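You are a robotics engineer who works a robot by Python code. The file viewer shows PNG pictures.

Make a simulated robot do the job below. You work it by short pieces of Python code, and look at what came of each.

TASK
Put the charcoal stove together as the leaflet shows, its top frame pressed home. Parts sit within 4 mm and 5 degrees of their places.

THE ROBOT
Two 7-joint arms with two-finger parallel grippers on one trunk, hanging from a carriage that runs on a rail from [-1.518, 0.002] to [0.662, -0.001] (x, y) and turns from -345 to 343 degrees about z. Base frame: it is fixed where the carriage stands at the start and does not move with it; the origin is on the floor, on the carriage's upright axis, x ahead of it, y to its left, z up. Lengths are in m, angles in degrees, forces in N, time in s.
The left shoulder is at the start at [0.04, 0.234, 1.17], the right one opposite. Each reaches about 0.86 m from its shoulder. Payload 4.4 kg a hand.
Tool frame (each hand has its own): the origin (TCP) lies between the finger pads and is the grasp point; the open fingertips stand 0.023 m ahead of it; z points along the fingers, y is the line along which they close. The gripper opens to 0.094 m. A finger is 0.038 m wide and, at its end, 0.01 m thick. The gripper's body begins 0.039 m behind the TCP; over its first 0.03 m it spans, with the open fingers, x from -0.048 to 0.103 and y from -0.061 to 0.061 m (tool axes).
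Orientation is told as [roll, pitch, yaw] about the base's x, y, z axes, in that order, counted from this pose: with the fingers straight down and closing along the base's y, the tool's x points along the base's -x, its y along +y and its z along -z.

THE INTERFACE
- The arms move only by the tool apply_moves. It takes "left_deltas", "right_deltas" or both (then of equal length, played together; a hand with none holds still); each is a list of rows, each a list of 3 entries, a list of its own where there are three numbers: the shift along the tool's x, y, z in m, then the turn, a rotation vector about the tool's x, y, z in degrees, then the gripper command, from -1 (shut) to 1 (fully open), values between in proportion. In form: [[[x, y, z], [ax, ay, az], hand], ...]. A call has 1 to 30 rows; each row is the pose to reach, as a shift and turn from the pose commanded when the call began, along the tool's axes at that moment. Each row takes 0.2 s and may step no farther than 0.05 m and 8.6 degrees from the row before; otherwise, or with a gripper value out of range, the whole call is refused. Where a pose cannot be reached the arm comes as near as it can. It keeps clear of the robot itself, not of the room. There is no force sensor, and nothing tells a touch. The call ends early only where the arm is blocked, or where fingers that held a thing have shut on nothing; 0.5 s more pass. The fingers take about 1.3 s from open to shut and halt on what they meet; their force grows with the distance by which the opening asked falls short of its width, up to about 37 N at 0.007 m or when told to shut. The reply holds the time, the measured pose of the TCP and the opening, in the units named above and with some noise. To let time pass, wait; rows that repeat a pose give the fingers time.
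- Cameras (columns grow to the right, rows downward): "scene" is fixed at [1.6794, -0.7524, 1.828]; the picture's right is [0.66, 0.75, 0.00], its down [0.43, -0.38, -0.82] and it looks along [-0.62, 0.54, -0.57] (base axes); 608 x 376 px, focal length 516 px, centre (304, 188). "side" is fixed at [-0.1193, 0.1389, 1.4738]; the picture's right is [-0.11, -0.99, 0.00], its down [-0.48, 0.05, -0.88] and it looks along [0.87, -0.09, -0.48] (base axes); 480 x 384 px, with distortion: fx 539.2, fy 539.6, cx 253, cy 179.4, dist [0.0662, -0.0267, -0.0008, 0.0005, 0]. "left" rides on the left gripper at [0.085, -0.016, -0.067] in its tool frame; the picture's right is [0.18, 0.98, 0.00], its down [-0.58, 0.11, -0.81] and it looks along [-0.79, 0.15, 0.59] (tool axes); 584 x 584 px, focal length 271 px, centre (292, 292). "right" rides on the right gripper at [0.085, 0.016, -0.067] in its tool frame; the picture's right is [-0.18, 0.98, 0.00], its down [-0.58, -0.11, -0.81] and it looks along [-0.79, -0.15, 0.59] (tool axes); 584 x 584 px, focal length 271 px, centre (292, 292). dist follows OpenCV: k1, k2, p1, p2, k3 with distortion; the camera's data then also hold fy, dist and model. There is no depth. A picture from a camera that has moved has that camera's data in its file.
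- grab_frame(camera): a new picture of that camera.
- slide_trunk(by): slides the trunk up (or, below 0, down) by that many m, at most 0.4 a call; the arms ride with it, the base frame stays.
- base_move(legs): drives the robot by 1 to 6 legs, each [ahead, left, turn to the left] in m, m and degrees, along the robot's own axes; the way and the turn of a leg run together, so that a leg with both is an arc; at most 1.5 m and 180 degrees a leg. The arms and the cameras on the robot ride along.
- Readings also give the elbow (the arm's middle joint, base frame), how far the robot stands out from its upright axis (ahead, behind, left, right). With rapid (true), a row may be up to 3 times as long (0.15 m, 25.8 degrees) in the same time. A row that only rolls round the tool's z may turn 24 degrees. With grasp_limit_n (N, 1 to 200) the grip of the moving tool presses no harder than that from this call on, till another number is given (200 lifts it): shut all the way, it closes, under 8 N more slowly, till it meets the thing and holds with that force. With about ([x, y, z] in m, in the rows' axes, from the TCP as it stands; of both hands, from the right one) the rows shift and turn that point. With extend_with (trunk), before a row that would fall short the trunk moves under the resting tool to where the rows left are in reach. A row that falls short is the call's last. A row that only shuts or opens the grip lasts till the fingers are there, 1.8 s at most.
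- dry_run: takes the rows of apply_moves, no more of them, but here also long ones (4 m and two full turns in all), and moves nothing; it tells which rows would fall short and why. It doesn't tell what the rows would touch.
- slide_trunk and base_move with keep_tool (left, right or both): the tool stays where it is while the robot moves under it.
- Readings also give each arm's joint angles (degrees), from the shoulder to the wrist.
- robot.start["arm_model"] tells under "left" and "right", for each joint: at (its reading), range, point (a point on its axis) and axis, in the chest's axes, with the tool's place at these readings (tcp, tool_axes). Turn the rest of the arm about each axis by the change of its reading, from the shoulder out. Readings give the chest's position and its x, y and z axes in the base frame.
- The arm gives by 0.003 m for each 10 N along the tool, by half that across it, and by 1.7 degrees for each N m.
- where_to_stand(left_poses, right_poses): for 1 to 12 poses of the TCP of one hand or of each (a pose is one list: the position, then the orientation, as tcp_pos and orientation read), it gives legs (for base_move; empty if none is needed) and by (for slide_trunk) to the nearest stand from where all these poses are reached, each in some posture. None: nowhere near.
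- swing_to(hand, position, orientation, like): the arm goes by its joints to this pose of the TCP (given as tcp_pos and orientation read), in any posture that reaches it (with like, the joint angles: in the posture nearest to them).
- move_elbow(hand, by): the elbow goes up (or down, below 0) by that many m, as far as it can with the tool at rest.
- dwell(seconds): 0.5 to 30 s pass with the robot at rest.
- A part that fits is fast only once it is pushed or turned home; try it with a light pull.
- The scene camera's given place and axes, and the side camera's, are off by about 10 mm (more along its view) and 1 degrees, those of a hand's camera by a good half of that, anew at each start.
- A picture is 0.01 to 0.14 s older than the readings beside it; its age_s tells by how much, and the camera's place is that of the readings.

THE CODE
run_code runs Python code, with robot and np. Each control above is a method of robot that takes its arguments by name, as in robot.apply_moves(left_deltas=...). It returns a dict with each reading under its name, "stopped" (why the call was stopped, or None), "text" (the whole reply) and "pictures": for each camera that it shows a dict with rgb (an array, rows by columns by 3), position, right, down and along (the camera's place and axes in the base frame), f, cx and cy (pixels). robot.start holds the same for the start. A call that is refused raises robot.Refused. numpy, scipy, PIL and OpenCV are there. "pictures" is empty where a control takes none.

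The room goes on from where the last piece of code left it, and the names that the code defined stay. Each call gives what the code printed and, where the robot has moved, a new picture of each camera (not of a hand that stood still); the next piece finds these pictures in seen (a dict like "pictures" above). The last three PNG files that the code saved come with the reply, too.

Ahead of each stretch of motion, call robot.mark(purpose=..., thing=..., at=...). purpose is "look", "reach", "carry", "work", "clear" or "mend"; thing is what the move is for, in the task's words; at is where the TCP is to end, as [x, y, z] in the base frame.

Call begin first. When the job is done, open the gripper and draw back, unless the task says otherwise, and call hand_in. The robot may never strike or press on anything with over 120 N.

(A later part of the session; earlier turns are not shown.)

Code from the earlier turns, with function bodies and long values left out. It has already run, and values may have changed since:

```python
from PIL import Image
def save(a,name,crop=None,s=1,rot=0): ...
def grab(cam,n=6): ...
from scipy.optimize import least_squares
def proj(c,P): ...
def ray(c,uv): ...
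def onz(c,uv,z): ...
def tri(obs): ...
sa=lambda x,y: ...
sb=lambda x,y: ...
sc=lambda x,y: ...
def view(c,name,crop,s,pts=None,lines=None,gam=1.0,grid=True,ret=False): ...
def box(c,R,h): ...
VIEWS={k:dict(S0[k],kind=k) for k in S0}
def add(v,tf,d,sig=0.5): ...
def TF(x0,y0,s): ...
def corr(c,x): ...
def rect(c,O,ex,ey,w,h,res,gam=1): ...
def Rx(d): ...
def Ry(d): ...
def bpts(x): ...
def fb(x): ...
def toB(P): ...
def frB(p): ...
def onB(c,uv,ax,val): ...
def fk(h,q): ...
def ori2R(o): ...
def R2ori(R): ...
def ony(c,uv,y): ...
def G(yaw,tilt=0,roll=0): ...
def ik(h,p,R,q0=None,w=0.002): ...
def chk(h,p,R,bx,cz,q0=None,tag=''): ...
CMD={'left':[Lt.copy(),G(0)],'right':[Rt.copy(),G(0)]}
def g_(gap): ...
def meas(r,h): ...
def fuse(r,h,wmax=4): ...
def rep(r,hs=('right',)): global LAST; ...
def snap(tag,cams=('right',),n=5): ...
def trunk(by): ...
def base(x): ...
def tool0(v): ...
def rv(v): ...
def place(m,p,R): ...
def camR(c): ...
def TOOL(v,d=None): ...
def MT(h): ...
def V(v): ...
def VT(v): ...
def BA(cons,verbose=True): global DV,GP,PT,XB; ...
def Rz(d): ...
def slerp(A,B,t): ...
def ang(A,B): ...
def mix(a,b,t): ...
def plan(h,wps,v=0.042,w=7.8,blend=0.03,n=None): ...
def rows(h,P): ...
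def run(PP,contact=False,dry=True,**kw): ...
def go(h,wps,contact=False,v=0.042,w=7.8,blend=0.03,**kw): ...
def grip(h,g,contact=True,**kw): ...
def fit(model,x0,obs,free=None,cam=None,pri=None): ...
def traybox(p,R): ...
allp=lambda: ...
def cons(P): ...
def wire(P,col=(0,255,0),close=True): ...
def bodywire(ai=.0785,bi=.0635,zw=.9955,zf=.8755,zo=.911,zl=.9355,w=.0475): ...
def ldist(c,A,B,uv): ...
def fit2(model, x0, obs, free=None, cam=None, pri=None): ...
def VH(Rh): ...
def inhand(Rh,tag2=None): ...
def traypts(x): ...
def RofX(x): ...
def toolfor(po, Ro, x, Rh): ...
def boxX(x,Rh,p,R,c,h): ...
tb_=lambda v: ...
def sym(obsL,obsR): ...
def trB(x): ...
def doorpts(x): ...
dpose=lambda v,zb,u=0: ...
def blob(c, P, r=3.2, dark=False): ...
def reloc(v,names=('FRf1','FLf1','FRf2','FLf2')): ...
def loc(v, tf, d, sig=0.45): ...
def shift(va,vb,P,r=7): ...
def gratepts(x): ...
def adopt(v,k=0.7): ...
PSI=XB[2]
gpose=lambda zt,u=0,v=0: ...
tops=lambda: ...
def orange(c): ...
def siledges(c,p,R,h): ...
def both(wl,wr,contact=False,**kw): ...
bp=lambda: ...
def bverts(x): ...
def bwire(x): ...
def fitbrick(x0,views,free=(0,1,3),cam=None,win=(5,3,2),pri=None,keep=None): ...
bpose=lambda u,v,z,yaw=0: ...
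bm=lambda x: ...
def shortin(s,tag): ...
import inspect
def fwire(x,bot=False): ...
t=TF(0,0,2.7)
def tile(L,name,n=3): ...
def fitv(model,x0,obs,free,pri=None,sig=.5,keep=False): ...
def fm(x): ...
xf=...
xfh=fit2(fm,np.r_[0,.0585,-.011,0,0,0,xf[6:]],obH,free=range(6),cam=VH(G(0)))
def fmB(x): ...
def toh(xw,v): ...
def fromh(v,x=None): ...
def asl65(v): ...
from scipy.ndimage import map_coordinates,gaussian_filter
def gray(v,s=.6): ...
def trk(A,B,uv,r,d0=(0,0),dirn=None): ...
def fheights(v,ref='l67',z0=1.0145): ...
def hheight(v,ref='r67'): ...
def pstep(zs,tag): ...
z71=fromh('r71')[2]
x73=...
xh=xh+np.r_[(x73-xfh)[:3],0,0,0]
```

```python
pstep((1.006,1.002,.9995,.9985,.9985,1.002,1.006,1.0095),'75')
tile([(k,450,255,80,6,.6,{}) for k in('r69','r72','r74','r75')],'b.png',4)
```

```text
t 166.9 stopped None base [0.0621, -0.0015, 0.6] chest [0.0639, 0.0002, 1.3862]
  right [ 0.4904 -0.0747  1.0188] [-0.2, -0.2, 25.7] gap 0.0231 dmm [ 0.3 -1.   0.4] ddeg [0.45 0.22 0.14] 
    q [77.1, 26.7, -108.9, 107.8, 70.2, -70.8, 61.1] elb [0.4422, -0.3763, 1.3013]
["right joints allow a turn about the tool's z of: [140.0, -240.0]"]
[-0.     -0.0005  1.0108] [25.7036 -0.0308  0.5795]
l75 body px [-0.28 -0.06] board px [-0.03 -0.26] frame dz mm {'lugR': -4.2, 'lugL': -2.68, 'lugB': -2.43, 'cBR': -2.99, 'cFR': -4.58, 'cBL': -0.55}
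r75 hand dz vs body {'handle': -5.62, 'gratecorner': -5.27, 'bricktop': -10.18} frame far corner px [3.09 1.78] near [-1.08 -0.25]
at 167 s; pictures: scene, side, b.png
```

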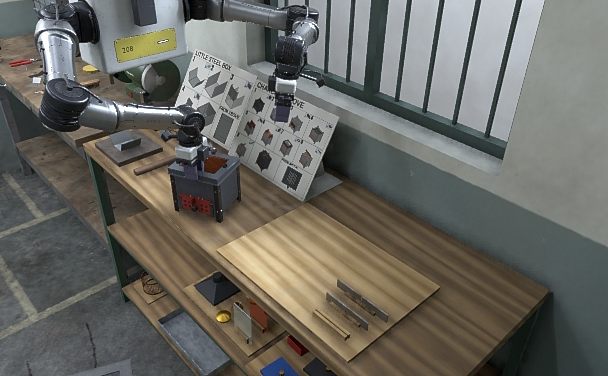

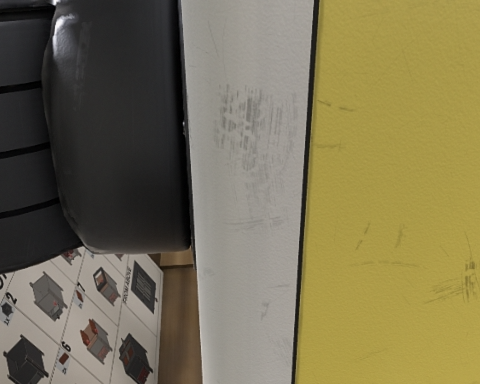

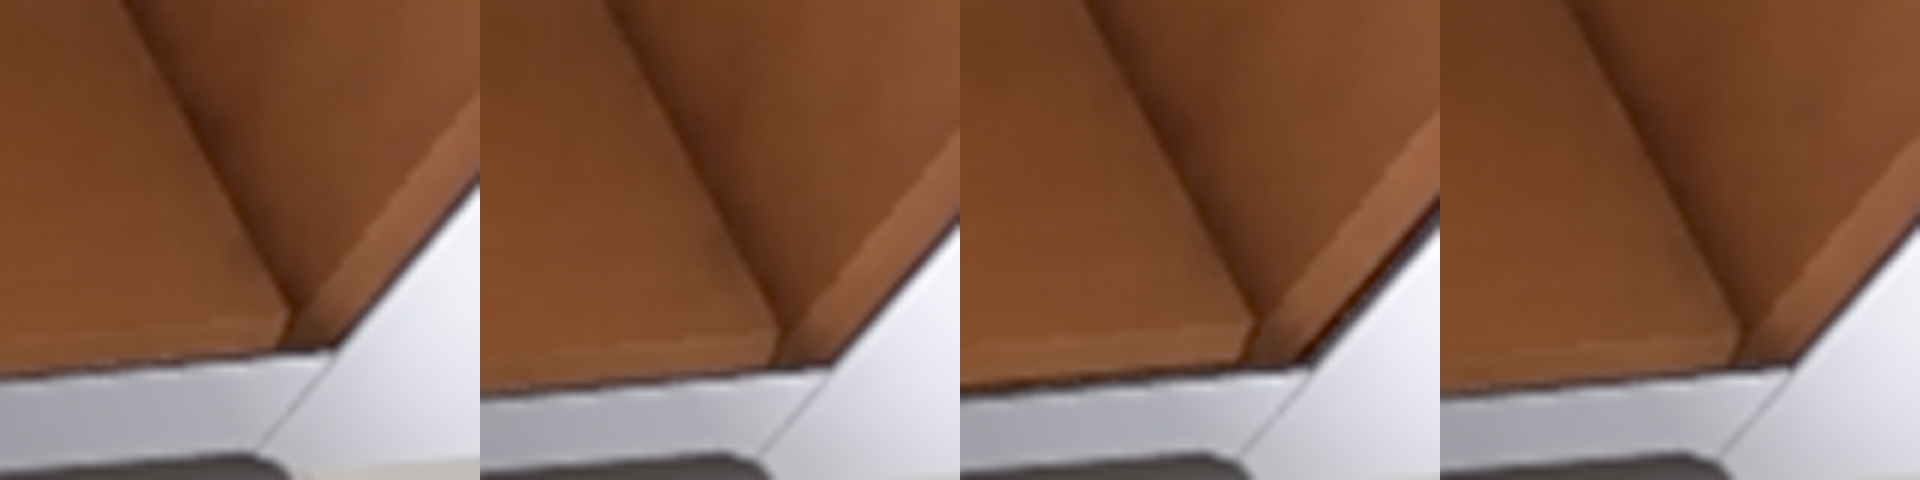

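```python
robot.mark(purpose='work',thing='top frame',at=[float(a) for a in bpose(0,0,1.0145)[0]])
run({'right':[bpose(0,0,z) for z in(1.0095,1.0095,1.0095,1.0105,1.0115,1.0125,1.0135,1.0145)]},contact=True,grasp_limit_n=4)
tag='76';snap(tag,('right','left'),n=8);print(toB(fromh('r'+tag)[:3]),fromh('r'+tag)[3:]);fheights('l'+tag);hheight('r'+tag)
tile([(k,450,255,80,6,.6,{}) for k in('r73','r74','r75','r76')],'b.png',4)
```

```text
t 168.8 stopped None base [0.0621, -0.0015, 0.6] chest [0.0639, 0.0004, 1.3866]
  right [ 0.4898 -0.0728  1.0242] [-0.7, -0.5, 25.6] gap 0.0237 dmm [-0.3  0.9  0.8] ddeg [ 0.13 -0.27  0.03] 
    q [77.5, 26.6, -108.8, 108.2, 70.0, -71.4, 61.6] elb [0.4436, -0.3706, 1.3032]
["right joints allow a turn about the tool's z of: [140.0, -240.0]"]
[0.0002 0.0004 1.0154] [25.6357 -0.2907 -0.0252]
l76 body px [-0.08 -0.05] board px [ 0.   -0.23] frame dz mm {'lugR': -2.92, 'lugL': -1.29, 'lugB': -1.84, 'cBR': -1.94, 'cFR': -1.25, 'cBL': -0.31}
r76 hand dz vs body {'handle': -1.51, 'gratecorner': -1.12, 'bricktop': -8.15} frame far corner px [ 0.67 -1.28] near [-1.17 -2.76]
at 169 s; pictures: scene, right, side, b.png
```

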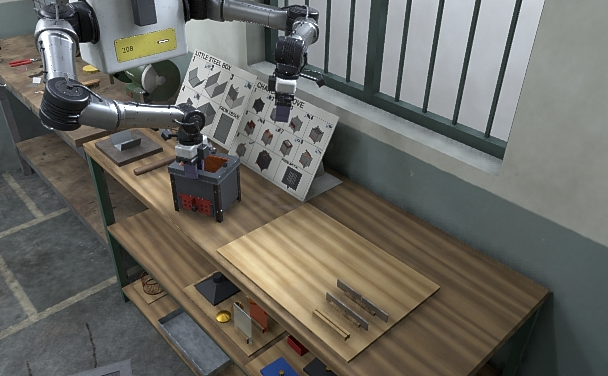

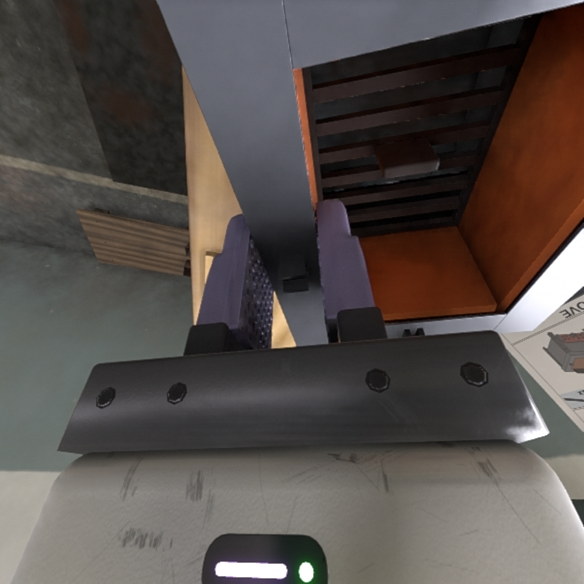

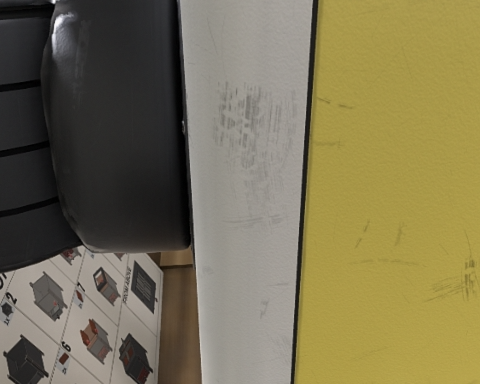

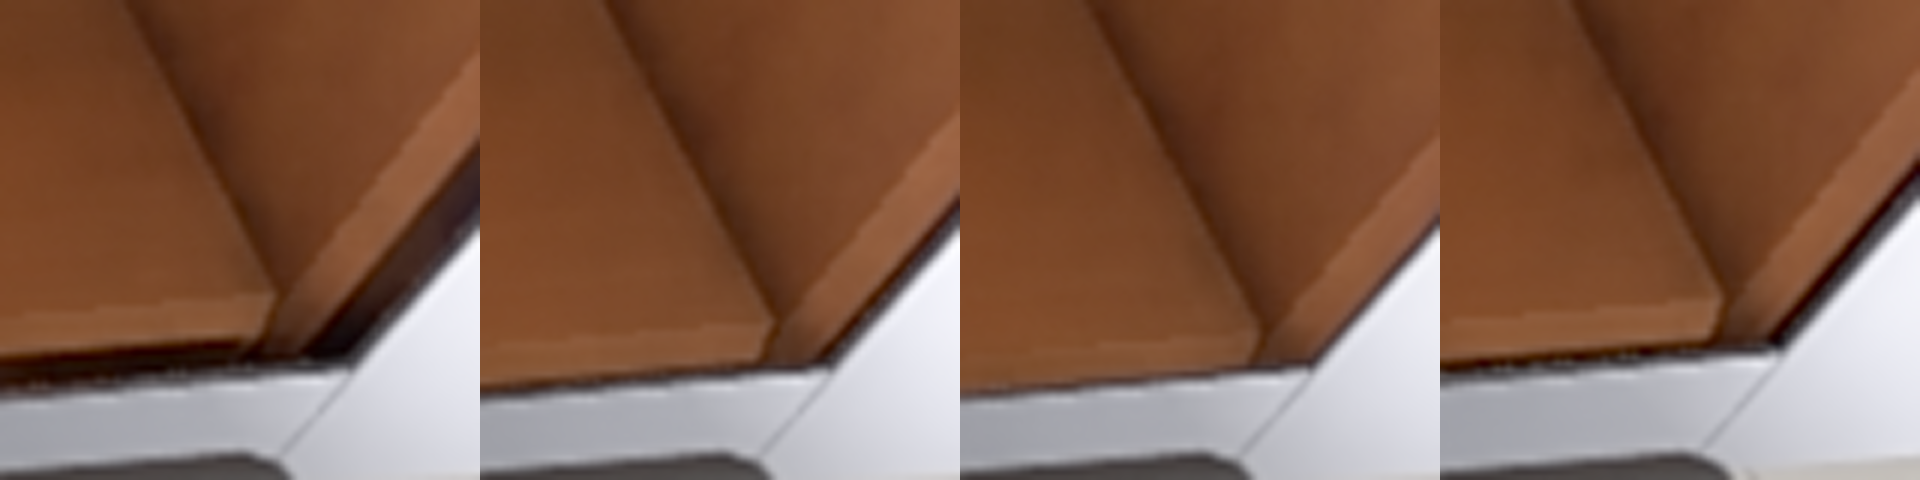

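```python
from scipy.spatial.transform import Rotation as Ro_
def edgepts(v,c,A_,B_,ts,sign,w=3.0,ch=None):
    im=np.asarray(VIEWS[v]['rgb'],float);im=im.mean(2) if ch is None else im@np.array(ch,float);im=gaussian_filter(im,.5);out=[]
    for s in ts:
        p=proj(c,A_+(B_-A_)*s);d=proj(c,A_+(B_-A_)*(s+.001))-p;d/=np.linalg.norm(d);n=np.array([-d[1],d[0]])
        o=np.arange(-w,w+.01,.1);pr=np.mean([map_coordinates(im,[(p[1]+k*d[1]+o*n[1])-.5,(p[0]+k*d[0]+o*n[0])-.5],order=3) for k in(-2,-1,0,1,2)],0)
        g=np.gradient(pr);g=np.abs(g) if sign==0 else g*sign;i=np.argmax(g);out.append(p+o[i]*n)
    return np.array(out)
cH=VH(G(0))('r67')
SEG=[('NR','FR',np.linspace(.05,.42,10),(1,0,-1)),('iNR','iFR',np.linspace(.02,.33,8),(1,0,-1)),('iNR','iNL',np.linspace(.66,.74,3),(0,0,1)),('iNR','iNL',np.linspace(.04,.5,12),(0,0,1)),('iNL','iFL',np.linspace(.66,.95,8),(0,0,1)),('iFR','iFL',np.linspace(.45,.95,8),(0,0,1)),('NL','FL',np.linspace(.86,.98,5),(0,0,1))]
def infit(v,x0):
    x=x0.copy()
    for w in(5,2.5):
        P=fm(x);E=[(a,b,edgepts(v,cH,P[a],P[b],ts,0,w,ch)) for a,b,ts,ch in SEG]
        def f(y):
            P=fm(np.r_[y,x0[6:]]);return np.array([ldist(cH,P[a],P[b],u) for a,b,U in E for u in U])
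        s=least_squares(f,x[:6],x_scale='jac',loss='soft_l1',f_scale=.3);x[:6]=s.x
    return x,np.std(s.fun)
c67=V('r67');A=gray('r67')
pat=[((430,168),.960),((384,172),.960),((378,148),.9405),((455,226),.9405),((316,92),.9405),((318,125),.9405),((320,155),.9405),((322,178),.9405),((508,52),.9405),((493,95),.9405),((482,125),.9405),((465,175),.9405),((452,212),.9405),((210,254),.8588),((82,215),None),((187,268),None),((490,300),1.0073)]
PP=[onz(c67,np.array(u,float),z if z else .12) for u,z in pat[:-1]]
p67,R67=TOOL('r67');M=MT('right')
RES={}
for v in['r66','r67','r68','r69','r70','r71','r72','r73','r74','r75','r76']:
    B=gray(v);cv_=V(v);U=np.array([np.array(u)+trk(A,B,np.array(u,float),5,proj(cv_,P)-u) for (u,z),P in zip(pat,PP)])
    def f(y): return (proj(place(M,p67+y[:3],Ro_.from_rotvec(y[3:]).as_matrix()@R67),np.array(PP))-U).ravel()
    s=least_squares(f,np.zeros(6),x_scale=.001,loss='soft_l1',f_scale=.2);p=p67+s.x[:3];R=Ro_.from_rotvec(s.x[3:]).as_matrix()@R67
    x,sd=infit(v,x73 if v in('r72','r73','r74','r75') else xfh)
    Aa=R@G(0).T;w_=np.r_[toB(p+Aa@x[:3])*1000,Ro_.from_matrix(Aa@RofX(x)).as_euler('ZYX',degrees=True)];RES[v]=(p,R,x,w_)
    print(v,'hand',np.round(toB(p)*1000,2),np.round(R2ori(R),2),'med %.2f'%np.median(abs(s.fun)),'| inhand',np.round(x[:3]*1000,2),np.round(x[3:6],2),'sd %.2f'%sd,'| frame',np.round(w_,2))
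```

```text
r66 hand [  -0.8   -57.56 1036.43] [-0.71 -0.28 25.44] med 0.24 | inhand [ -0.15  58.59 -10.11] [ 0.12 -0.29  0.33] sd 0.50 | frame [  -0.78    0.89 1025.6    25.57   -0.56   -0.38]
r67 hand [  -0.63  -57.61 1026.06] [-0.63 -0.37 25.47] med 0.00 | inhand [ -0.16  58.57 -10.08] [ 0.1  -0.27  0.33] sd 0.50 | frame [  -0.63    0.85 1015.33   25.58   -0.64   -0.31]
r68 hand [  -0.53  -57.81 1023.24] [-0.28 -0.24 25.47] med 0.11 | inhand [ -0.17  58.59 -10.12] [ 0.13 -0.33  0.26] sd 0.56 | frame [  -0.56    0.73 1012.83   25.61   -0.57   -0.01]
r69 hand [  -0.93  -58.14 1022.12] [-0.12 -0.21 25.36] med 0.15 | inhand [ -0.29  58.47 -10.22] [ 0.17 -0.18  0.25] sd 0.60 | frame [  -0.98    0.31 1011.78   25.53   -0.39    0.13]
r70 hand [  -0.94  -57.6  1025.89] [-0.69 -0.37 25.53] med 0.12 | inhand [ -0.31  58.61 -10.2 ] [ 0.25 -0.22  0.15] sd 0.50 | frame [  -1.14    0.88 1014.98   25.78   -0.59   -0.54]
r71 hand [  -0.23  -57.7  1023.66] [-0.49 -0.3  25.52] med 0.13 | inhand [ -0.29  58.59 -10.23] [ 0.22 -0.23  0.17] sd 0.49 | frame [  -0.42    0.8  1012.92   25.75   -0.52   -0.32]
r72 hand [  -0.22  -58.07 1019.78] [-0.07 -0.34 25.48] med 0.19 | inhand [-1.01 58.44 -7.81] [ 0.18 -0.06  0.18] sd 0.55 | frame [  -1.1     0.36 1011.89   25.65   -0.41    0.1 ]
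r73 hand [  -0.38  -57.62 1024.73] [-0.64 -0.42 25.46] med 0.11 | inhand [-0.99 58.55 -7.79] [ 0.19 -0.09  0.16] sd 0.60 | frame [  -1.2     0.84 1016.28   25.65   -0.5    -0.49]
r74 hand [   0.42  -57.69 1020.15] [-0.15 -0.44 25.48] med 0.14 | inhand [-1.02 58.6  -7.78] [ 0.25 -0.08  0.12] sd 0.50 | frame [  -0.45    0.89 1012.21   25.73   -0.52   -0.03]
r75 hand [  -0.07  -58.12 1019.66] [-0.1  -0.33 25.49] med 0.18 | inhand [-1.08 58.45 -7.75] [ 0.23 -0.06  0.19] sd 0.52 | frame [  -1.03    0.32 1011.8    25.72   -0.38    0.09]
r76 hand [   0.35  -57.62 1023.91] [-0.72 -0.52 25.56] med 0.17 | inhand [-1.16 58.51 -9.08] [ 0.2  -0.   -0.25] sd 0.61 | frame [  -0.72    0.77 1014.09   25.76   -0.52   -0.97]
at 169 s; pictures: none, as the robot has not moved
```

```python
pc=toB(CMD['right'][0]);print(pc,R2ori(CMD['right'][1]))
def hpose(z,roll=-.12,du=-.0004,dv=-.0007): return (frB([pc[0]+du,pc[1]+dv,z]),Rz(PSI)@Ry(-.07)@Rx(roll)@G(0),-1)
def meas(v):
    B=gray(v);cv_=V(v);U=np.array([np.array(u)+trk(A,B,np.array(u,float),5,proj(cv_,P)-u) for (u,z),P in zip(pat,PP)])
    def f(y): return (proj(place(M,p67+y[:3],Ro_.from_rotvec(y[3:]).as_matrix()@R67),np.array(PP))-U).ravel()
    s=least_squares(f,np.zeros(6),x_scale=.001,loss='soft_l1',f_scale=.2);p=p67+s.x[:3];R=Ro_.from_rotvec(s.x[3:]).as_matrix()@R67
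    x,sd=infit(v,RES['r76'][2])
    Aa=R@G(0).T;w_=np.r_[toB(p+Aa@x[:3])*1000,Ro_.from_matrix(Aa@RofX(x)).as_euler('ZYX',degrees=True)];RES[v]=(p,R,x,w_)
    print(v,'cmd z %.1f'%(VIEWS[v]['cmd'][0][2]*1000),'hand',np.round(toB(p)*1000,2),np.round(R2ori(R),2),'med %.2f'%np.median(abs(s.fun)),'| inhand',np.round(x[:3]*1000,2),np.round(x[3:6],2),'sd %.2f'%sd,'| frame',np.round(w_,2))
robot.mark(purpose='work',thing='top frame',at=[float(a) for a in hpose(1.0195)[0]])
grip('right',-1,grasp_limit_n=200)
snap('77',n=8);meas('r77')
run({'right':[hpose(z) for z in(1.029,1.037,1.043,1.045,1.043,1.039,1.035,1.030,1.025,1.021,1.0185)]},contact=True)
snap('78',n=8);meas('r78')
if RES['r78'][3][2]<1014:
    run({'right':[hpose(z) for z in(1.015,1.011,1.008,1.0065,1.0065,1.0065,1.010,1.014,1.017,1.0185)]},contact=True)
    snap('79',n=8);meas('r79')
tile([(k,450,255,80,6,.6,{}) for k in('r75','r77','r78','r79')],'b.png',4)
```

```text
[ 0.0009 -0.0582  1.0234] [-0.7    -0.2    25.5652]
t 169.6 stopped None base [0.0621, -0.0015, 0.6] chest [0.0639, 0.0005, 1.3866]
Traceback (most recent call last):
  File "code98", line 11, in <module>
    grip('right',-1,grasp_limit_n=200)
    ~~~~^^^^^^^^^^^^^^^^^^^^^^^^^^^^^^
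  File "code17", line 43, in grip
    def grip(h,g,contact=True,**kw): return run({h:[(CMD[h][0],CMD[h][1],g)]},contact,dry=False,**kw)
                                            ~~~^^^^^^^^^^^^^^^^^^^^^^^^^^^^^^^^^^^^^^^^^^^^^^^^^^^^^^
  File "code17", line 33, in run
    rep(r,tuple(PP))
    ~~~^^^^^^^^^^^^^
  File "code13", line 13, in rep
    p,R=meas(r,h)
        ~~~~^^^^^
TypeError: meas() takes 1 positional argument but 2 were given
at 170 s; pictures: scene, side
```

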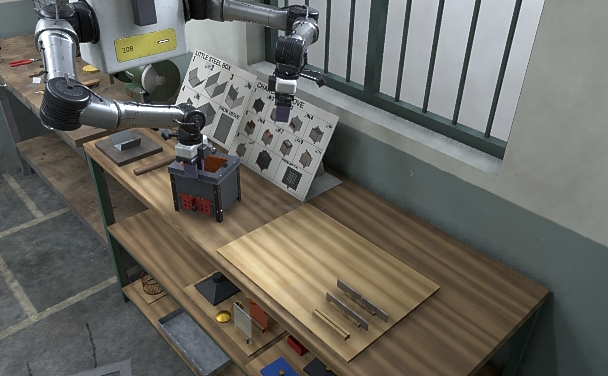

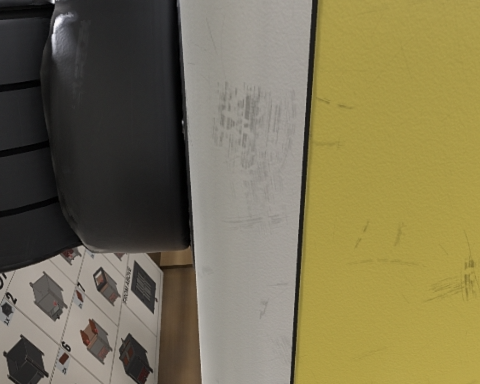

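```python
fmeas=meas
import linecache,re
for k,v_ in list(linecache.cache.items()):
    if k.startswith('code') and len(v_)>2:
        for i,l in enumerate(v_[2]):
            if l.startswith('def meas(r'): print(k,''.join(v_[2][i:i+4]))
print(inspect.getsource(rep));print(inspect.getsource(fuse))
import types
used={}
for n_,o in list(globals().items()):
    if isinstance(o,types.FunctionType) and o.__code__.co_filename.startswith('code'):
        def names(co):
            import dis
            s={i.argval for i in dis.get_instructions(co) if i.opname=='LOAD_GLOBAL'}
            for k in co.co_consts:
                if isinstance(k,types.CodeType): s|=names(k)
            return s
        for g in names(o.__code__): used.setdefault(g,[]).append(n_)
print({g:u for g,u in used.items() if g in('A','B','M','PP','f','t','c','s','x','p','R','U','v','tile','gray','trk','pat','RES','SEG','fm','pc','ph','pg','best','dx','a','b','d','r','k','tag','ob','toh','fitv','xf','xs')})
```

```text
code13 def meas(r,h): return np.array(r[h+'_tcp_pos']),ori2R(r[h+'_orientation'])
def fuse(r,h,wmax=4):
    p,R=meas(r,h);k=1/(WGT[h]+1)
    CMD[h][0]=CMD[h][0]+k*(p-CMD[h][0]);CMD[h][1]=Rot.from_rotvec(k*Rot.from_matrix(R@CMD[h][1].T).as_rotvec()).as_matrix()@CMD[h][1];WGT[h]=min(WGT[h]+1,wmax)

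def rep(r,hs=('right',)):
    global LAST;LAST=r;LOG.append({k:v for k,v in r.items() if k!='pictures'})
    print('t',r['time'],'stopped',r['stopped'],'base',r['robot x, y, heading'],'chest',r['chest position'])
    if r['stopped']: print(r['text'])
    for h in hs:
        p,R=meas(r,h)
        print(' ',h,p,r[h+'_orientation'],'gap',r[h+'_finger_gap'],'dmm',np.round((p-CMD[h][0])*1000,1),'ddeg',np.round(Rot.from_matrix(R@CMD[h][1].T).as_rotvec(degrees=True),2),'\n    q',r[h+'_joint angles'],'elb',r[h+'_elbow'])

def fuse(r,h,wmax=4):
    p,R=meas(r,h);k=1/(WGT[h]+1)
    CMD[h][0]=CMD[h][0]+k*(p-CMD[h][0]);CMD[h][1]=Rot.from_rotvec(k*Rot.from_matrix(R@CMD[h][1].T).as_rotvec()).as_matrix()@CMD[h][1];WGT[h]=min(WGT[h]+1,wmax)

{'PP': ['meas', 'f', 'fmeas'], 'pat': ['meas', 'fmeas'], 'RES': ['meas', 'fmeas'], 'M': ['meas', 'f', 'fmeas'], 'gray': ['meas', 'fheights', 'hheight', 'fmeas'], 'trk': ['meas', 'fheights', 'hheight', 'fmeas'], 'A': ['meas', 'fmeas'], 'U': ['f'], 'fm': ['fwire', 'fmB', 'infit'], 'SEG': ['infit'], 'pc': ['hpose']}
at 170 s; pictures: none, as the robot has not moved
```

```python
def meas(r,h): return np.array(r[h+'_tcp_pos']),ori2R(r[h+'_orientation'])
snap('77',n=8);fmeas('r77')
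run({'right':[hpose(z) for z in(1.029,1.037,1.043,1.045,1.043,1.039,1.035,1.030,1.025,1.021,1.0185)]},contact=True)
snap('78',n=8);fmeas('r78')
if RES['r78'][3][2]<1014:
    run({'right':[hpose(z) for z in(1.015,1.011,1.008,1.0065,1.0065,1.0065,1.010,1.014,1.017,1.0185)]},contact=True)
    snap('79',n=8);fmeas('r79')
tile([(k,450,255,80,6,.6,{}) for k in('r75','r77','r78','r79')],'b.png',4)
```

```text
r77 cmd z 1023.4 hand [   0.11  -57.58 1024.27] [-0.94 -0.29 25.49] med 0.12 | inhand [-1.19 58.6  -8.93] [ 0.21  0.06 -0.16] sd 0.54 | frame [  -0.95    0.86 1014.37   25.69   -0.22   -1.1 ]
t 172.0 stopped None base [0.0621, -0.0015, 0.6] chest [0.0639, 0.0005, 1.3868]
  right [ 0.4901 -0.0727  1.0215] [0.2, -0.2, 25.6] gap 0.0228 dmm [0.  1.8 3. ] ddeg [0.34 0.02 0.04] 
    q [77.4, 26.9, -109.0, 107.9, 70.6, -70.4, 60.9] elb [0.4408, -0.3758, 1.3]
["right joints allow a turn about the tool's z of: [140.0, -240.0]"]
r78 cmd z 1018.5 hand [   0.03  -58.1  1021.78] [ 0.29 -0.3  25.48] med 0.19 | inhand [-1.17 58.53 -9.  ] [ 0.11  0.14 -0.09] sd 0.62 | frame [  -1.02    0.48 1013.07   25.6    -0.16    0.2 ]
t 174.2 stopped None base [0.0622, -0.0015, 0.6] chest [0.0641, 0.0005, 1.3864]
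  right [ 0.4897 -0.073   1.0195] [0.2, -0.1, 25.6] gap 0.0228 dmm [-0.4  1.5  1. ] ddeg [0.3  0.11 0.04] 
    q [77.1, 26.9, -108.7, 107.8, 70.5, -70.6, 60.7] elb [0.4412, -0.3755, 1.2953]
["right joints allow a turn about the tool's z of: [140.0, -240.0]"]
r79 cmd z 1018.5 hand [  -0.1   -58.18 1021.03] [ 0.3  -0.23 25.52] med 0.20 | inhand [-1.21 58.52 -9.05] [ 0.14 -0.14 -0.21] sd 0.61 | frame [  -1.24    0.39 1012.28   25.66   -0.38    0.09]
at 174 s; pictures: scene, right, side, b.png
```

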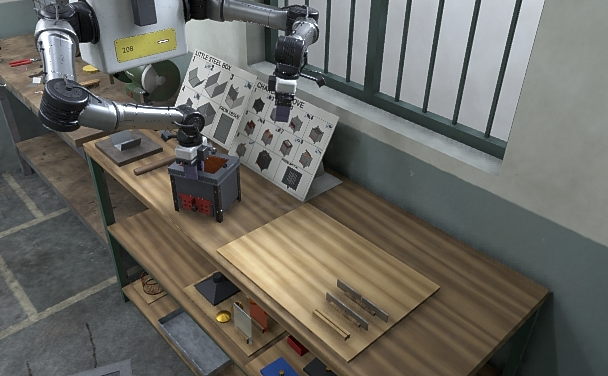

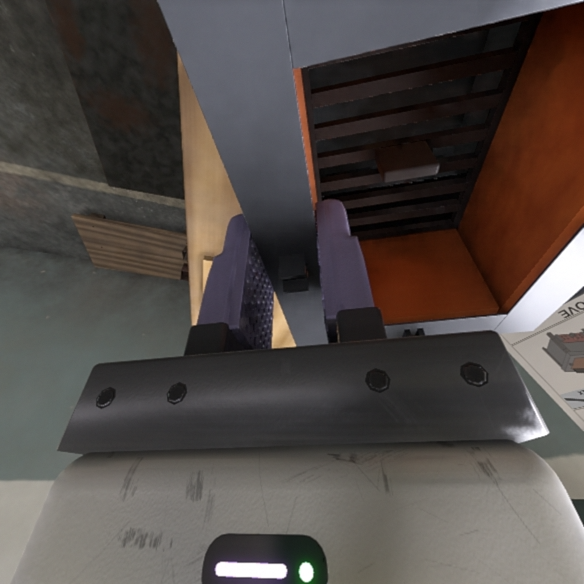

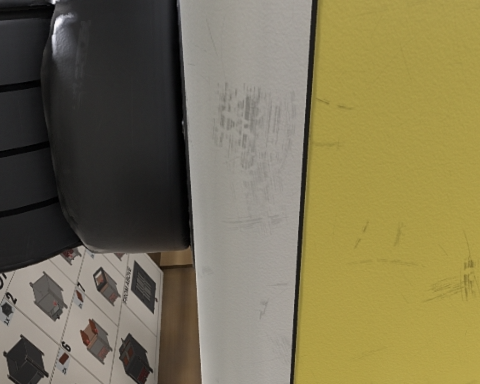

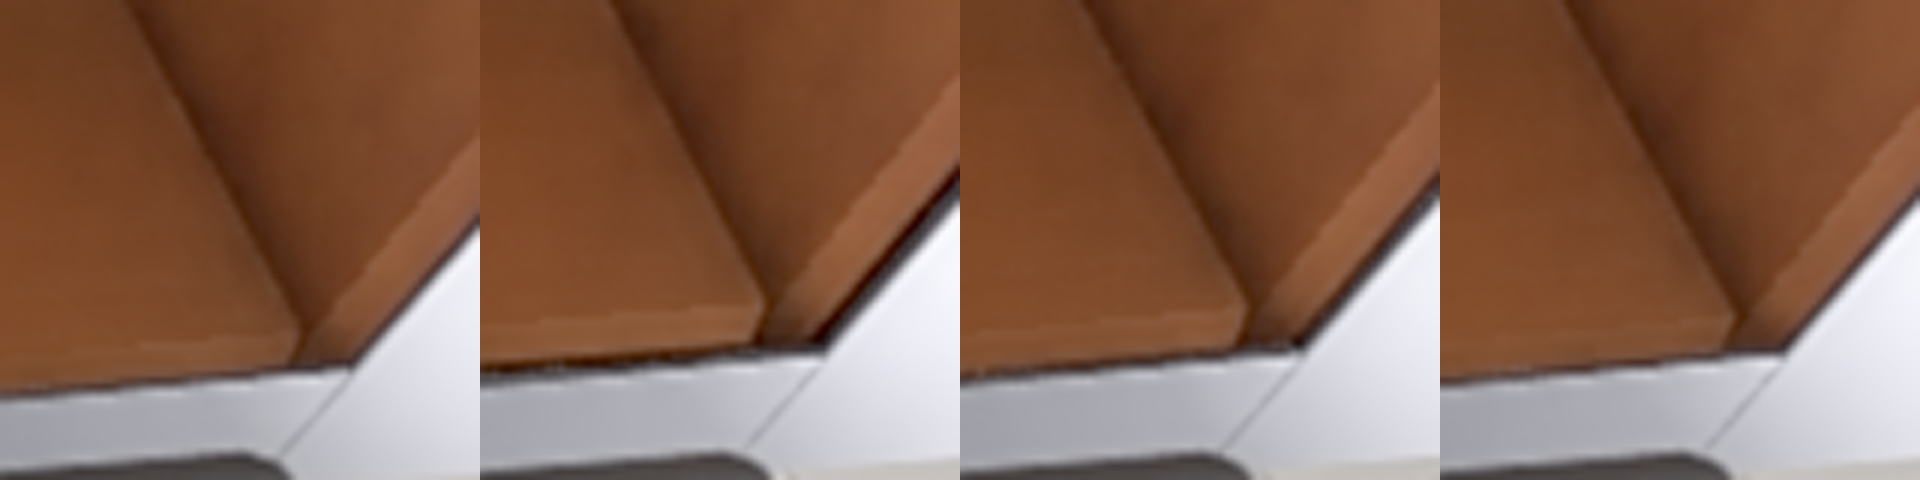

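```python
robot.mark(purpose='work',thing='top frame',at=[float(a) for a in hpose(1.0212)[0]])
run({'right':[hpose(1.0195,.25),hpose(1.0204,.45),hpose(1.0212,.6)]},contact=True)
snap('80',n=8);fmeas('r80')
tile([(k,450,255,80,6,.6,{}) for k in('r77','r78','r79','r80')],'b.png',4)
```

```text
t 175.1 stopped None base [0.0621, -0.0015, 0.6] chest [0.0638, 0.0006, 1.3866]
  right [ 0.4897 -0.073   1.0195] [0.2, -0.1, 25.6] gap 0.0228 dmm [-0.4  1.5 -1.7] ddeg [-0.35 -0.2   0.04] 
    q [77.1, 27.0, -108.7, 107.7, 70.5, -70.6, 60.7] elb [0.4412, -0.3755, 1.2953]
["right joints allow a turn about the tool's z of: [120.0, -240.0]"]
r80 cmd z 1021.2 hand [  -0.03  -58.21 1020.75] [ 0.32 -0.26 25.49] med 0.15 | inhand [-1.21 58.53 -9.08] [ 0.15 -0.17 -0.24] sd 0.59 | frame [  -1.13    0.37 1011.99   25.65   -0.43    0.08]
at 175 s; pictures: scene, side, b.png
```

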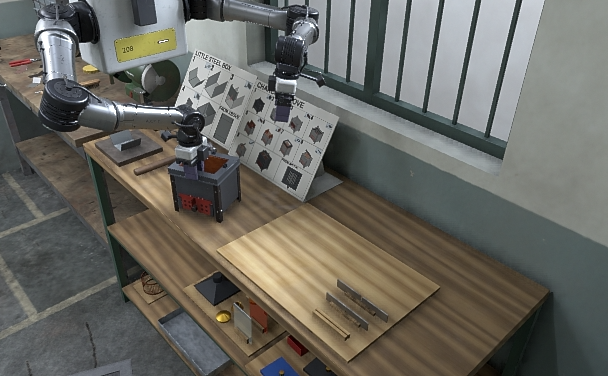

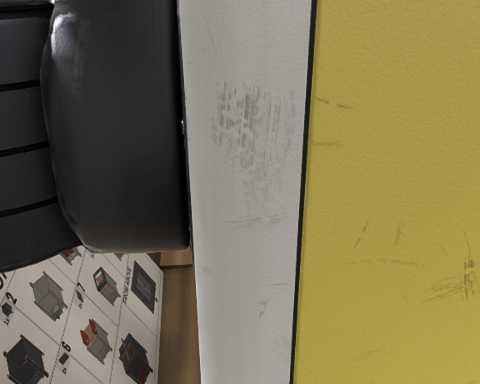

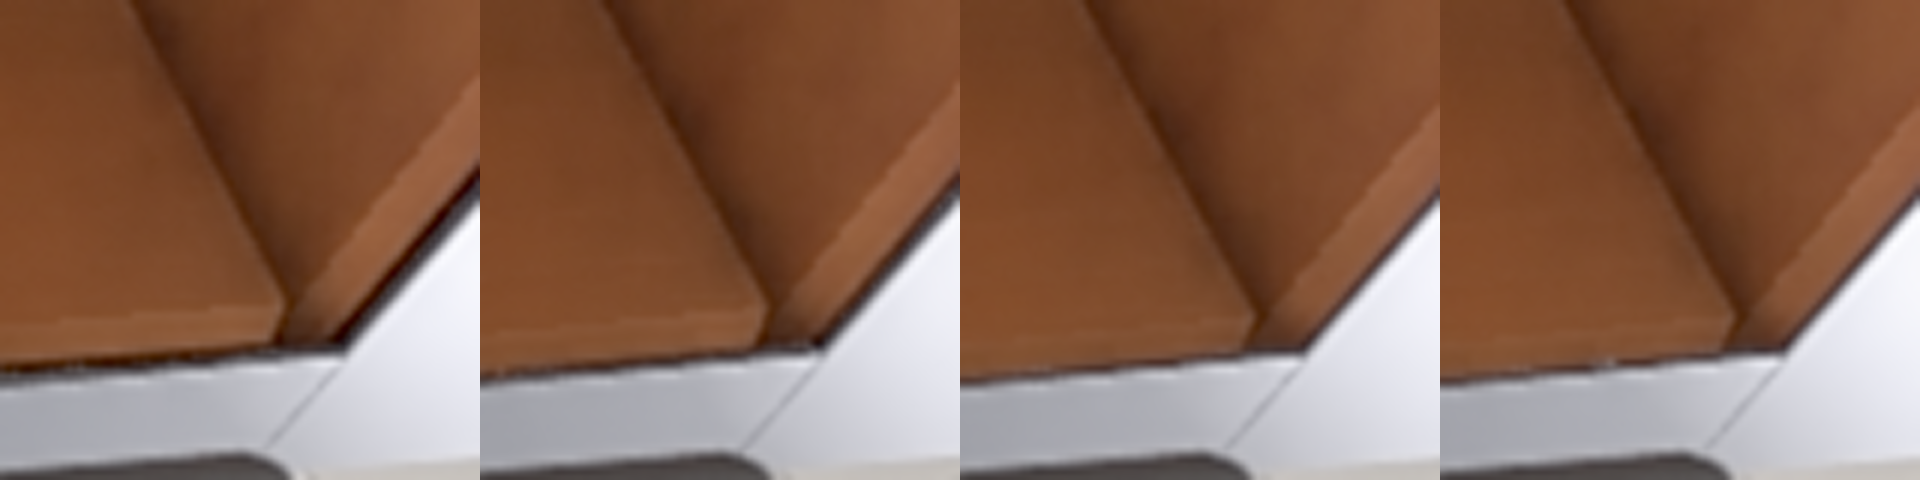

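```python
p,R,_=hpose(1.0202,.3)
robot.mark(purpose='clear',thing='top frame',at=[float(a) for a in p+[0,0,.045]])
run({'right':[(p,R,g_(.036))]},contact=True,dry=False)
if LAST['right_finger_gap']<.033: grip('right',g_(.036))
run({'right':[(p+[0,0,z],Rr,g_(.036)) for z,Rr in((.008,R),(.024,G(PSI)),(.045,G(PSI)))]})
snap('81',('right','left','scene'),n=8);fheights('l81')
xhome=np.r_[frB([0,0,1.0118]),PSI,0,0,xf[6:]]
view(V('r81'),'a.png',(0,0,584,380),2.7,gam=.6,lines=fwire(xhome))
best=[]
for k in VIEWS:
    if VIEWS[k].get('kind') in('left','right'):
        c=V(k)
        for nm,P in(('long',[1.092,.021,.884]),('short',[1.094,-.036,.884])):
            P=np.array(P);uv=proj(c,P);d=(P-c['position'])@c['along']
            if d>0 and 15<uv[0]<570 and 15<uv[1]<330: best.append((round(float(d),3),k,nm,np.round(uv),np.round(c['position']-P,2)))
for b in sorted(best,key=lambda b:b[0])[:16]: print(b)
```

```text
t 176.6 stopped None base [0.0621, -0.0015, 0.6] chest [0.064, 0.0005, 1.3867]
  right [ 0.4912 -0.0751  1.0204] [0.2, -0.1, 25.6] gap 0.0361 dmm [ 1.1 -0.6  0.2] ddeg [-0.08 -0.07  0.04] 
    q [77.0, 27.0, -108.6, 107.8, 70.4, -70.6, 60.7] elb [0.4437, -0.3775, 1.2976]
["right joints allow a turn about the tool's z of: [140.0, -240.0]"]
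t 177.6 stopped None base [0.0621, -0.0015, 0.6] chest [0.0632, 0.0001, 1.3856]
  right [ 0.4892 -0.0744  1.0666] [0.0, 0.1, 25.7] gap 0.0361 dmm [-0.9  0.1  1.4] ddeg [-0.04  0.09  0.14] 
    q [81.7, 28.1, -107.0, 111.7, 75.1, -73.7, 61.6] elb [0.4441, -0.382, 1.3267]
["right joints allow a turn about the tool's z of: [130.0, -230.0]"]
l81 body px [-0.38 -0.02] board px [-0.09 -0.13] frame dz mm {'lugR': -3.62, 'lugL': -2.59, 'lugB': -2.55, 'cBR': -3.23, 'cFR': -5.71, 'cBL': -0.46}
(0.196, 'r13', 'short', array([308., 264.]), array([-0.01, -0.19,  0.05]))
(0.252, 'r12', 'short', array([308., 208.]), array([-0.01, -0.24,  0.11]))
(0.252, 'r13', 'long', array([317., 277.]), array([-0.01, -0.25,  0.05]))
(0.304, 'l55', 'short', array([552.,  53.]), array([-0.17,  0.27,  0.38]))
(0.304, 'l57', 'short', array([552.,  54.]), array([-0.17,  0.27,  0.38]))
(0.304, 'l59', 'short', array([551.,  54.]), array([-0.17,  0.27,  0.38]))
(0.304, 'l60', 'short', array([551.,  54.]), array([-0.17,  0.27,  0.38]))
(0.304, 'l61', 'short', array([551.,  54.]), array([-0.17,  0.27,  0.38]))
(0.304, 'l64', 'short', array([552.,  54.]), array([-0.17,  0.27,  0.38]))
(0.307, 'r12', 'long', array([315., 230.]), array([-0.01, -0.29,  0.11]))
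(0.336, 'r6', 'short', array([253., 274.]), array([ 0.04, -0.31,  0.14]))
(0.344, 'r48', 'short', array([ 79., 306.]), array([-0.39, -0.06,  0.19]))
(0.359, 'r11', 'long', array([ 34., 272.]), array([-0.38, -0.29,  0.11]))
(0.361, 'r40', 'long', array([413., 307.]), array([-0.31, -0.15,  0.2 ]))
(0.365, 'r40', 'short', array([370., 309.]), array([-0.31, -0.09,  0.2 ]))
(0.379, 'r48', 'long', array([125., 323.]), array([-0.39, -0.12,  0.19]))
at 178 s; pictures: scene, right, side, a.png
```

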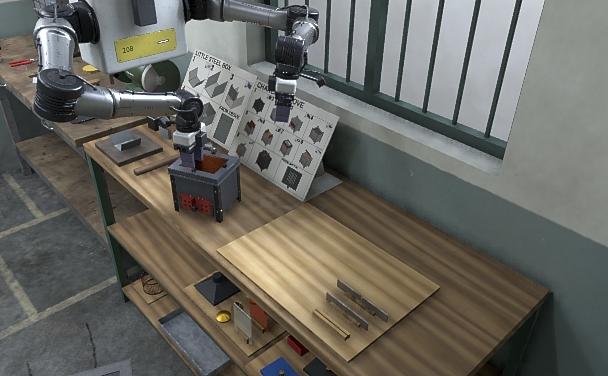

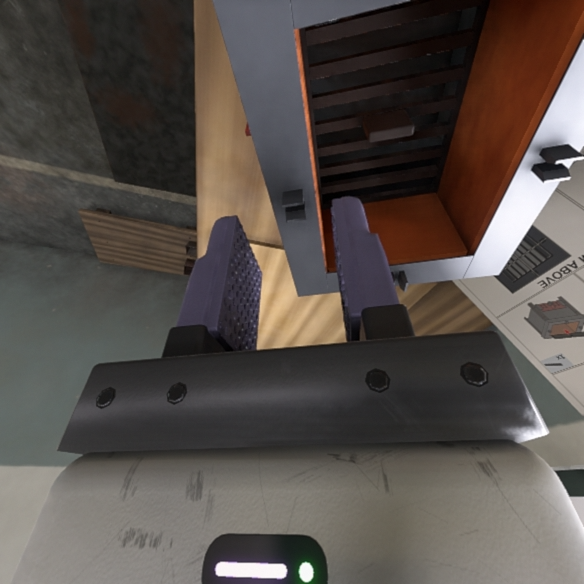

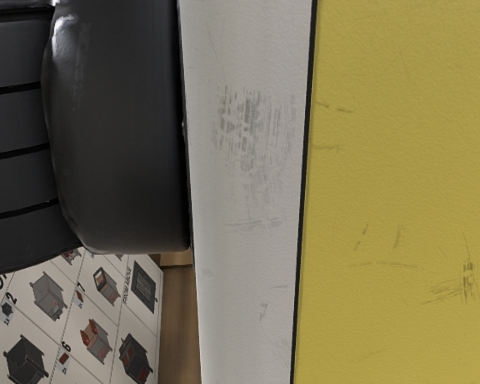

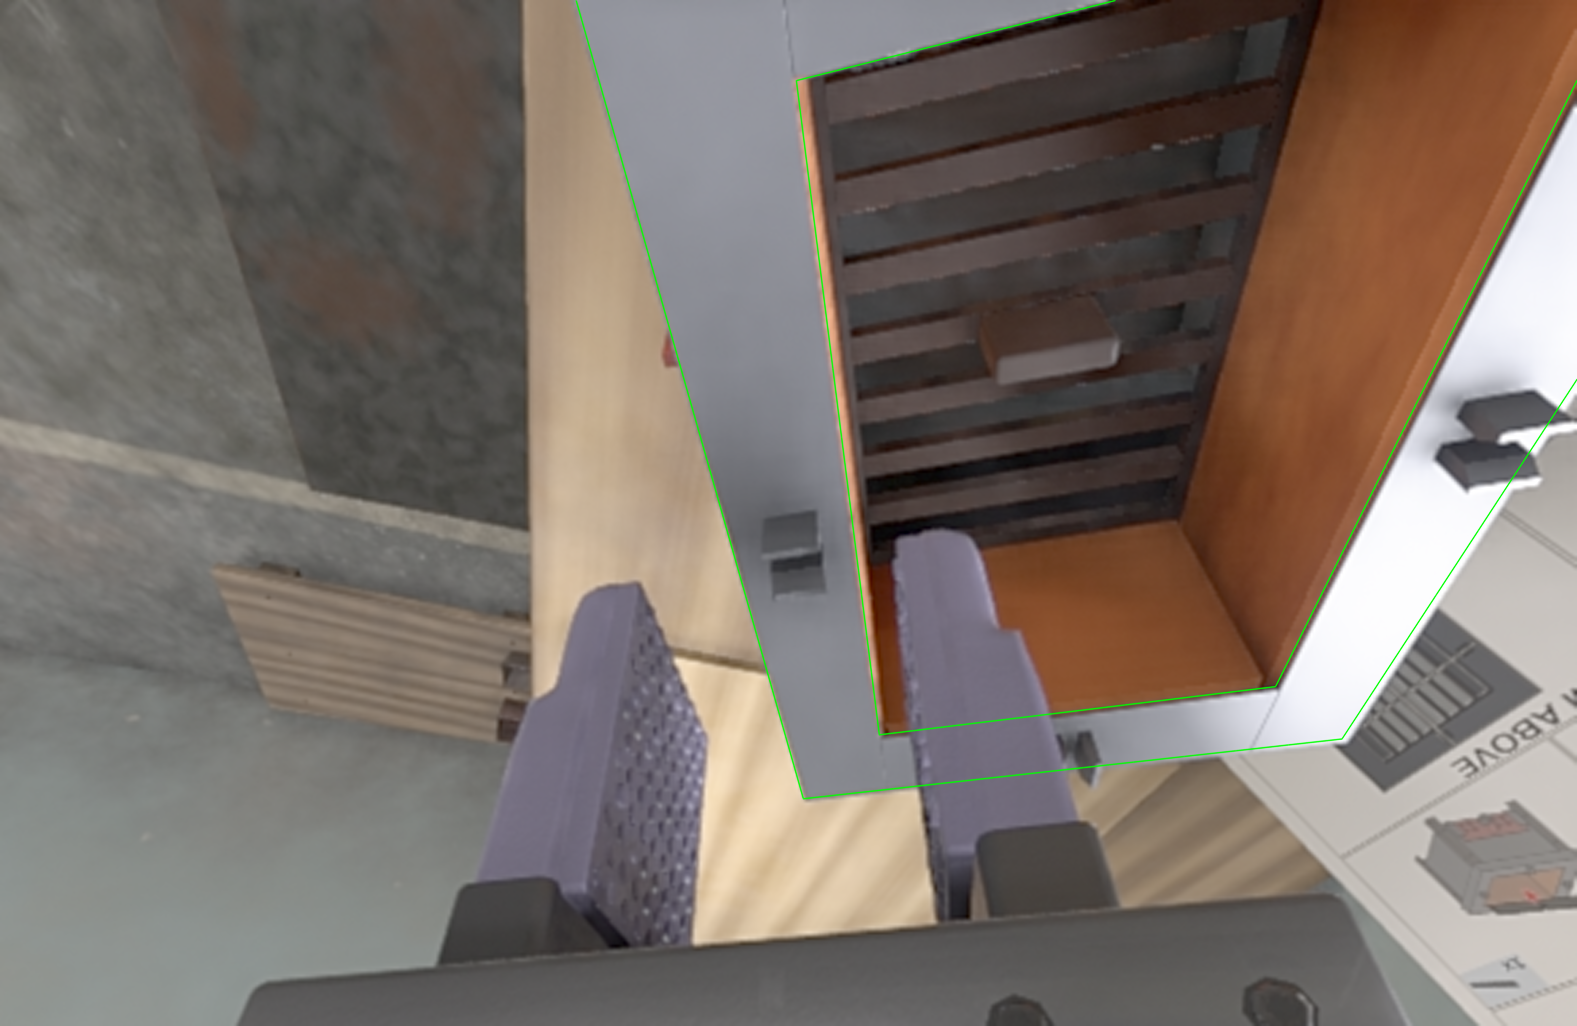

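```python
a=view(V('r12'),'',(190,160,440,270),7,gam=.6,ret=True);b=view(V('r13'),'',(190,210,440,320),7,gam=.6,ret=True)
Image.fromarray(np.vstack([a,b])).save('a.png')
view(V('scene81'),'b.png',(300,265,410,350),12,gam=.7)
q0=np.array(LAST['right_joint angles'])
for bx in(.46,.5,.54,.58):
    q=chk('right',[1.092,.021,.96],G(0),bx,1.386,q0,'pre');chk('right',[1.092,.021,.895],G(0),bx,1.386,q,'  pick')
for bx in(.06,.15,.2,.25):
    chk('right',frB([0,0,1.08]),G(PSI),bx,1.386,q0,'place long')
    chk('right',frB([0,.026,1.09]),G(PSI+90),bx,1.386,q0,'place short +')
    chk('right',frB([0,-.026,1.09]),G(PSI+90),bx,1.386,q0,'place short -')
    chk('right',frB([0,.026,1.09]),G(PSI-90),bx,1.386,q0,'place short -90')
```

```text
pre 0.46 1.386 [ 68. -10. -99.  26.  84. -68.  38.] err 0.01 elbow [ 0.84 -0.14  1.24]
  pick 0.46 1.386 [ 61. -16. -98.  10.  84. -60.  30.] err 1.70 elbow [ 0.81 -0.1   1.21]
pre 0.5 1.386 [  69.   -0. -102.   49.   81.  -68.   53.] err 0.00 elbow [ 0.89 -0.2   1.25]
  pick 0.5 1.386 [  62.   -8. -102.   31.   81.  -63.   44.] err 0.00 elbow [ 0.86 -0.15  1.21]
pre 0.54 1.386 [  70.    4. -104.   63.   78.  -68.   63.] err 0.00 elbow [ 0.93 -0.23  1.25]
  pick 0.54 1.386 [  64.   -0. -105.   51.   77.  -63.   57.] err 0.00 elbow [ 0.91 -0.2   1.21]
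pre 0.58 1.386 [  70.    8. -105.   74.   75.  -68.   72.] err 0.00 elbow [ 0.97 -0.25  1.25]
  pick 0.58 1.386 [  64.    4. -107.   63.   73.  -63.   67.] err 0.00 elbow [ 0.95 -0.23  1.21]
place long 0.06 1.386 [  82.   20. -105.  112.   76.  -76.   69.] err 0.00 elbow [ 0.46 -0.34  1.33]
place short + 0.06 1.386 [  87.   16. -110.  112.   79.  -72.  -17.] err 0.00 elbow [ 0.47 -0.31  1.36]
place short - 0.06 1.386 [  88.   23. -111.  113.   80.  -71.  -23.] err 0.00 elbow [ 0.46 -0.35  1.36]
place short -90 0.06 1.386 [ 75.  18. -96. 112.  72. -86. 159.] err 0.00 elbow [ 0.45 -0.32  1.29]
place long 0.15 1.386 [  79.   20. -107.  126.   70.  -80.   84.] err 0.00 elbow [ 0.54 -0.33  1.31]
place short + 0.15 1.386 [  88.   12. -114.  126.   74.  -72.    1.] err 0.00 elbow [ 0.56 -0.29  1.36]
place short - 0.15 1.386 [  90.   21. -116.  128.   74.  -70.   -6.] err 0.00 elbow [ 0.55 -0.34  1.37]
place short -90 0.15 1.386 [ 66.  17. -93. 126.  65. -95. 172.] err 0.00 elbow [ 0.52 -0.32  1.24]
place long 0.2 1.386 [  76.   17. -107.  133.   66.  -84.   93.] err 0.00 elbow [ 0.59 -0.32  1.29]
place short + 0.2 1.386 [  88.    9. -115.  132.   71.  -73.   11.] err 0.00 elbow [ 0.61 -0.26  1.36]
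place short - 0.2 1.386 [  90.   18. -118.  135.   69.  -71.    5.] err 0.00 elbow [ 0.61 -0.32  1.37]
place short -90 0.2 1.386 [  49.   15.  -82.  132.   56. -112.  172.] err 0.00 elbow [ 0.52 -0.3   1.15]
place long 0.25 1.386 [  72.   14. -108.  138.   62.  -89.  102.] err 0.00 elbow [ 0.64 -0.3   1.27]
place short + 0.25 1.386 [  86.    4. -116.  137.   67.  -75.   22.] err 0.00 elbow [ 0.66 -0.23  1.35]
place short - 0.25 1.386 [  88.   13. -119.  141.   65.  -73.   16.] err 0.00 elbow [ 0.66 -0.29  1.36]
place short -90 0.25 1.386 [  42.   14.  -83.  137.   50. -115.  172.] err 1.51 elbow [ 0.54 -0.29  1.11]
at 178 s; pictures: a.png, b.png
```

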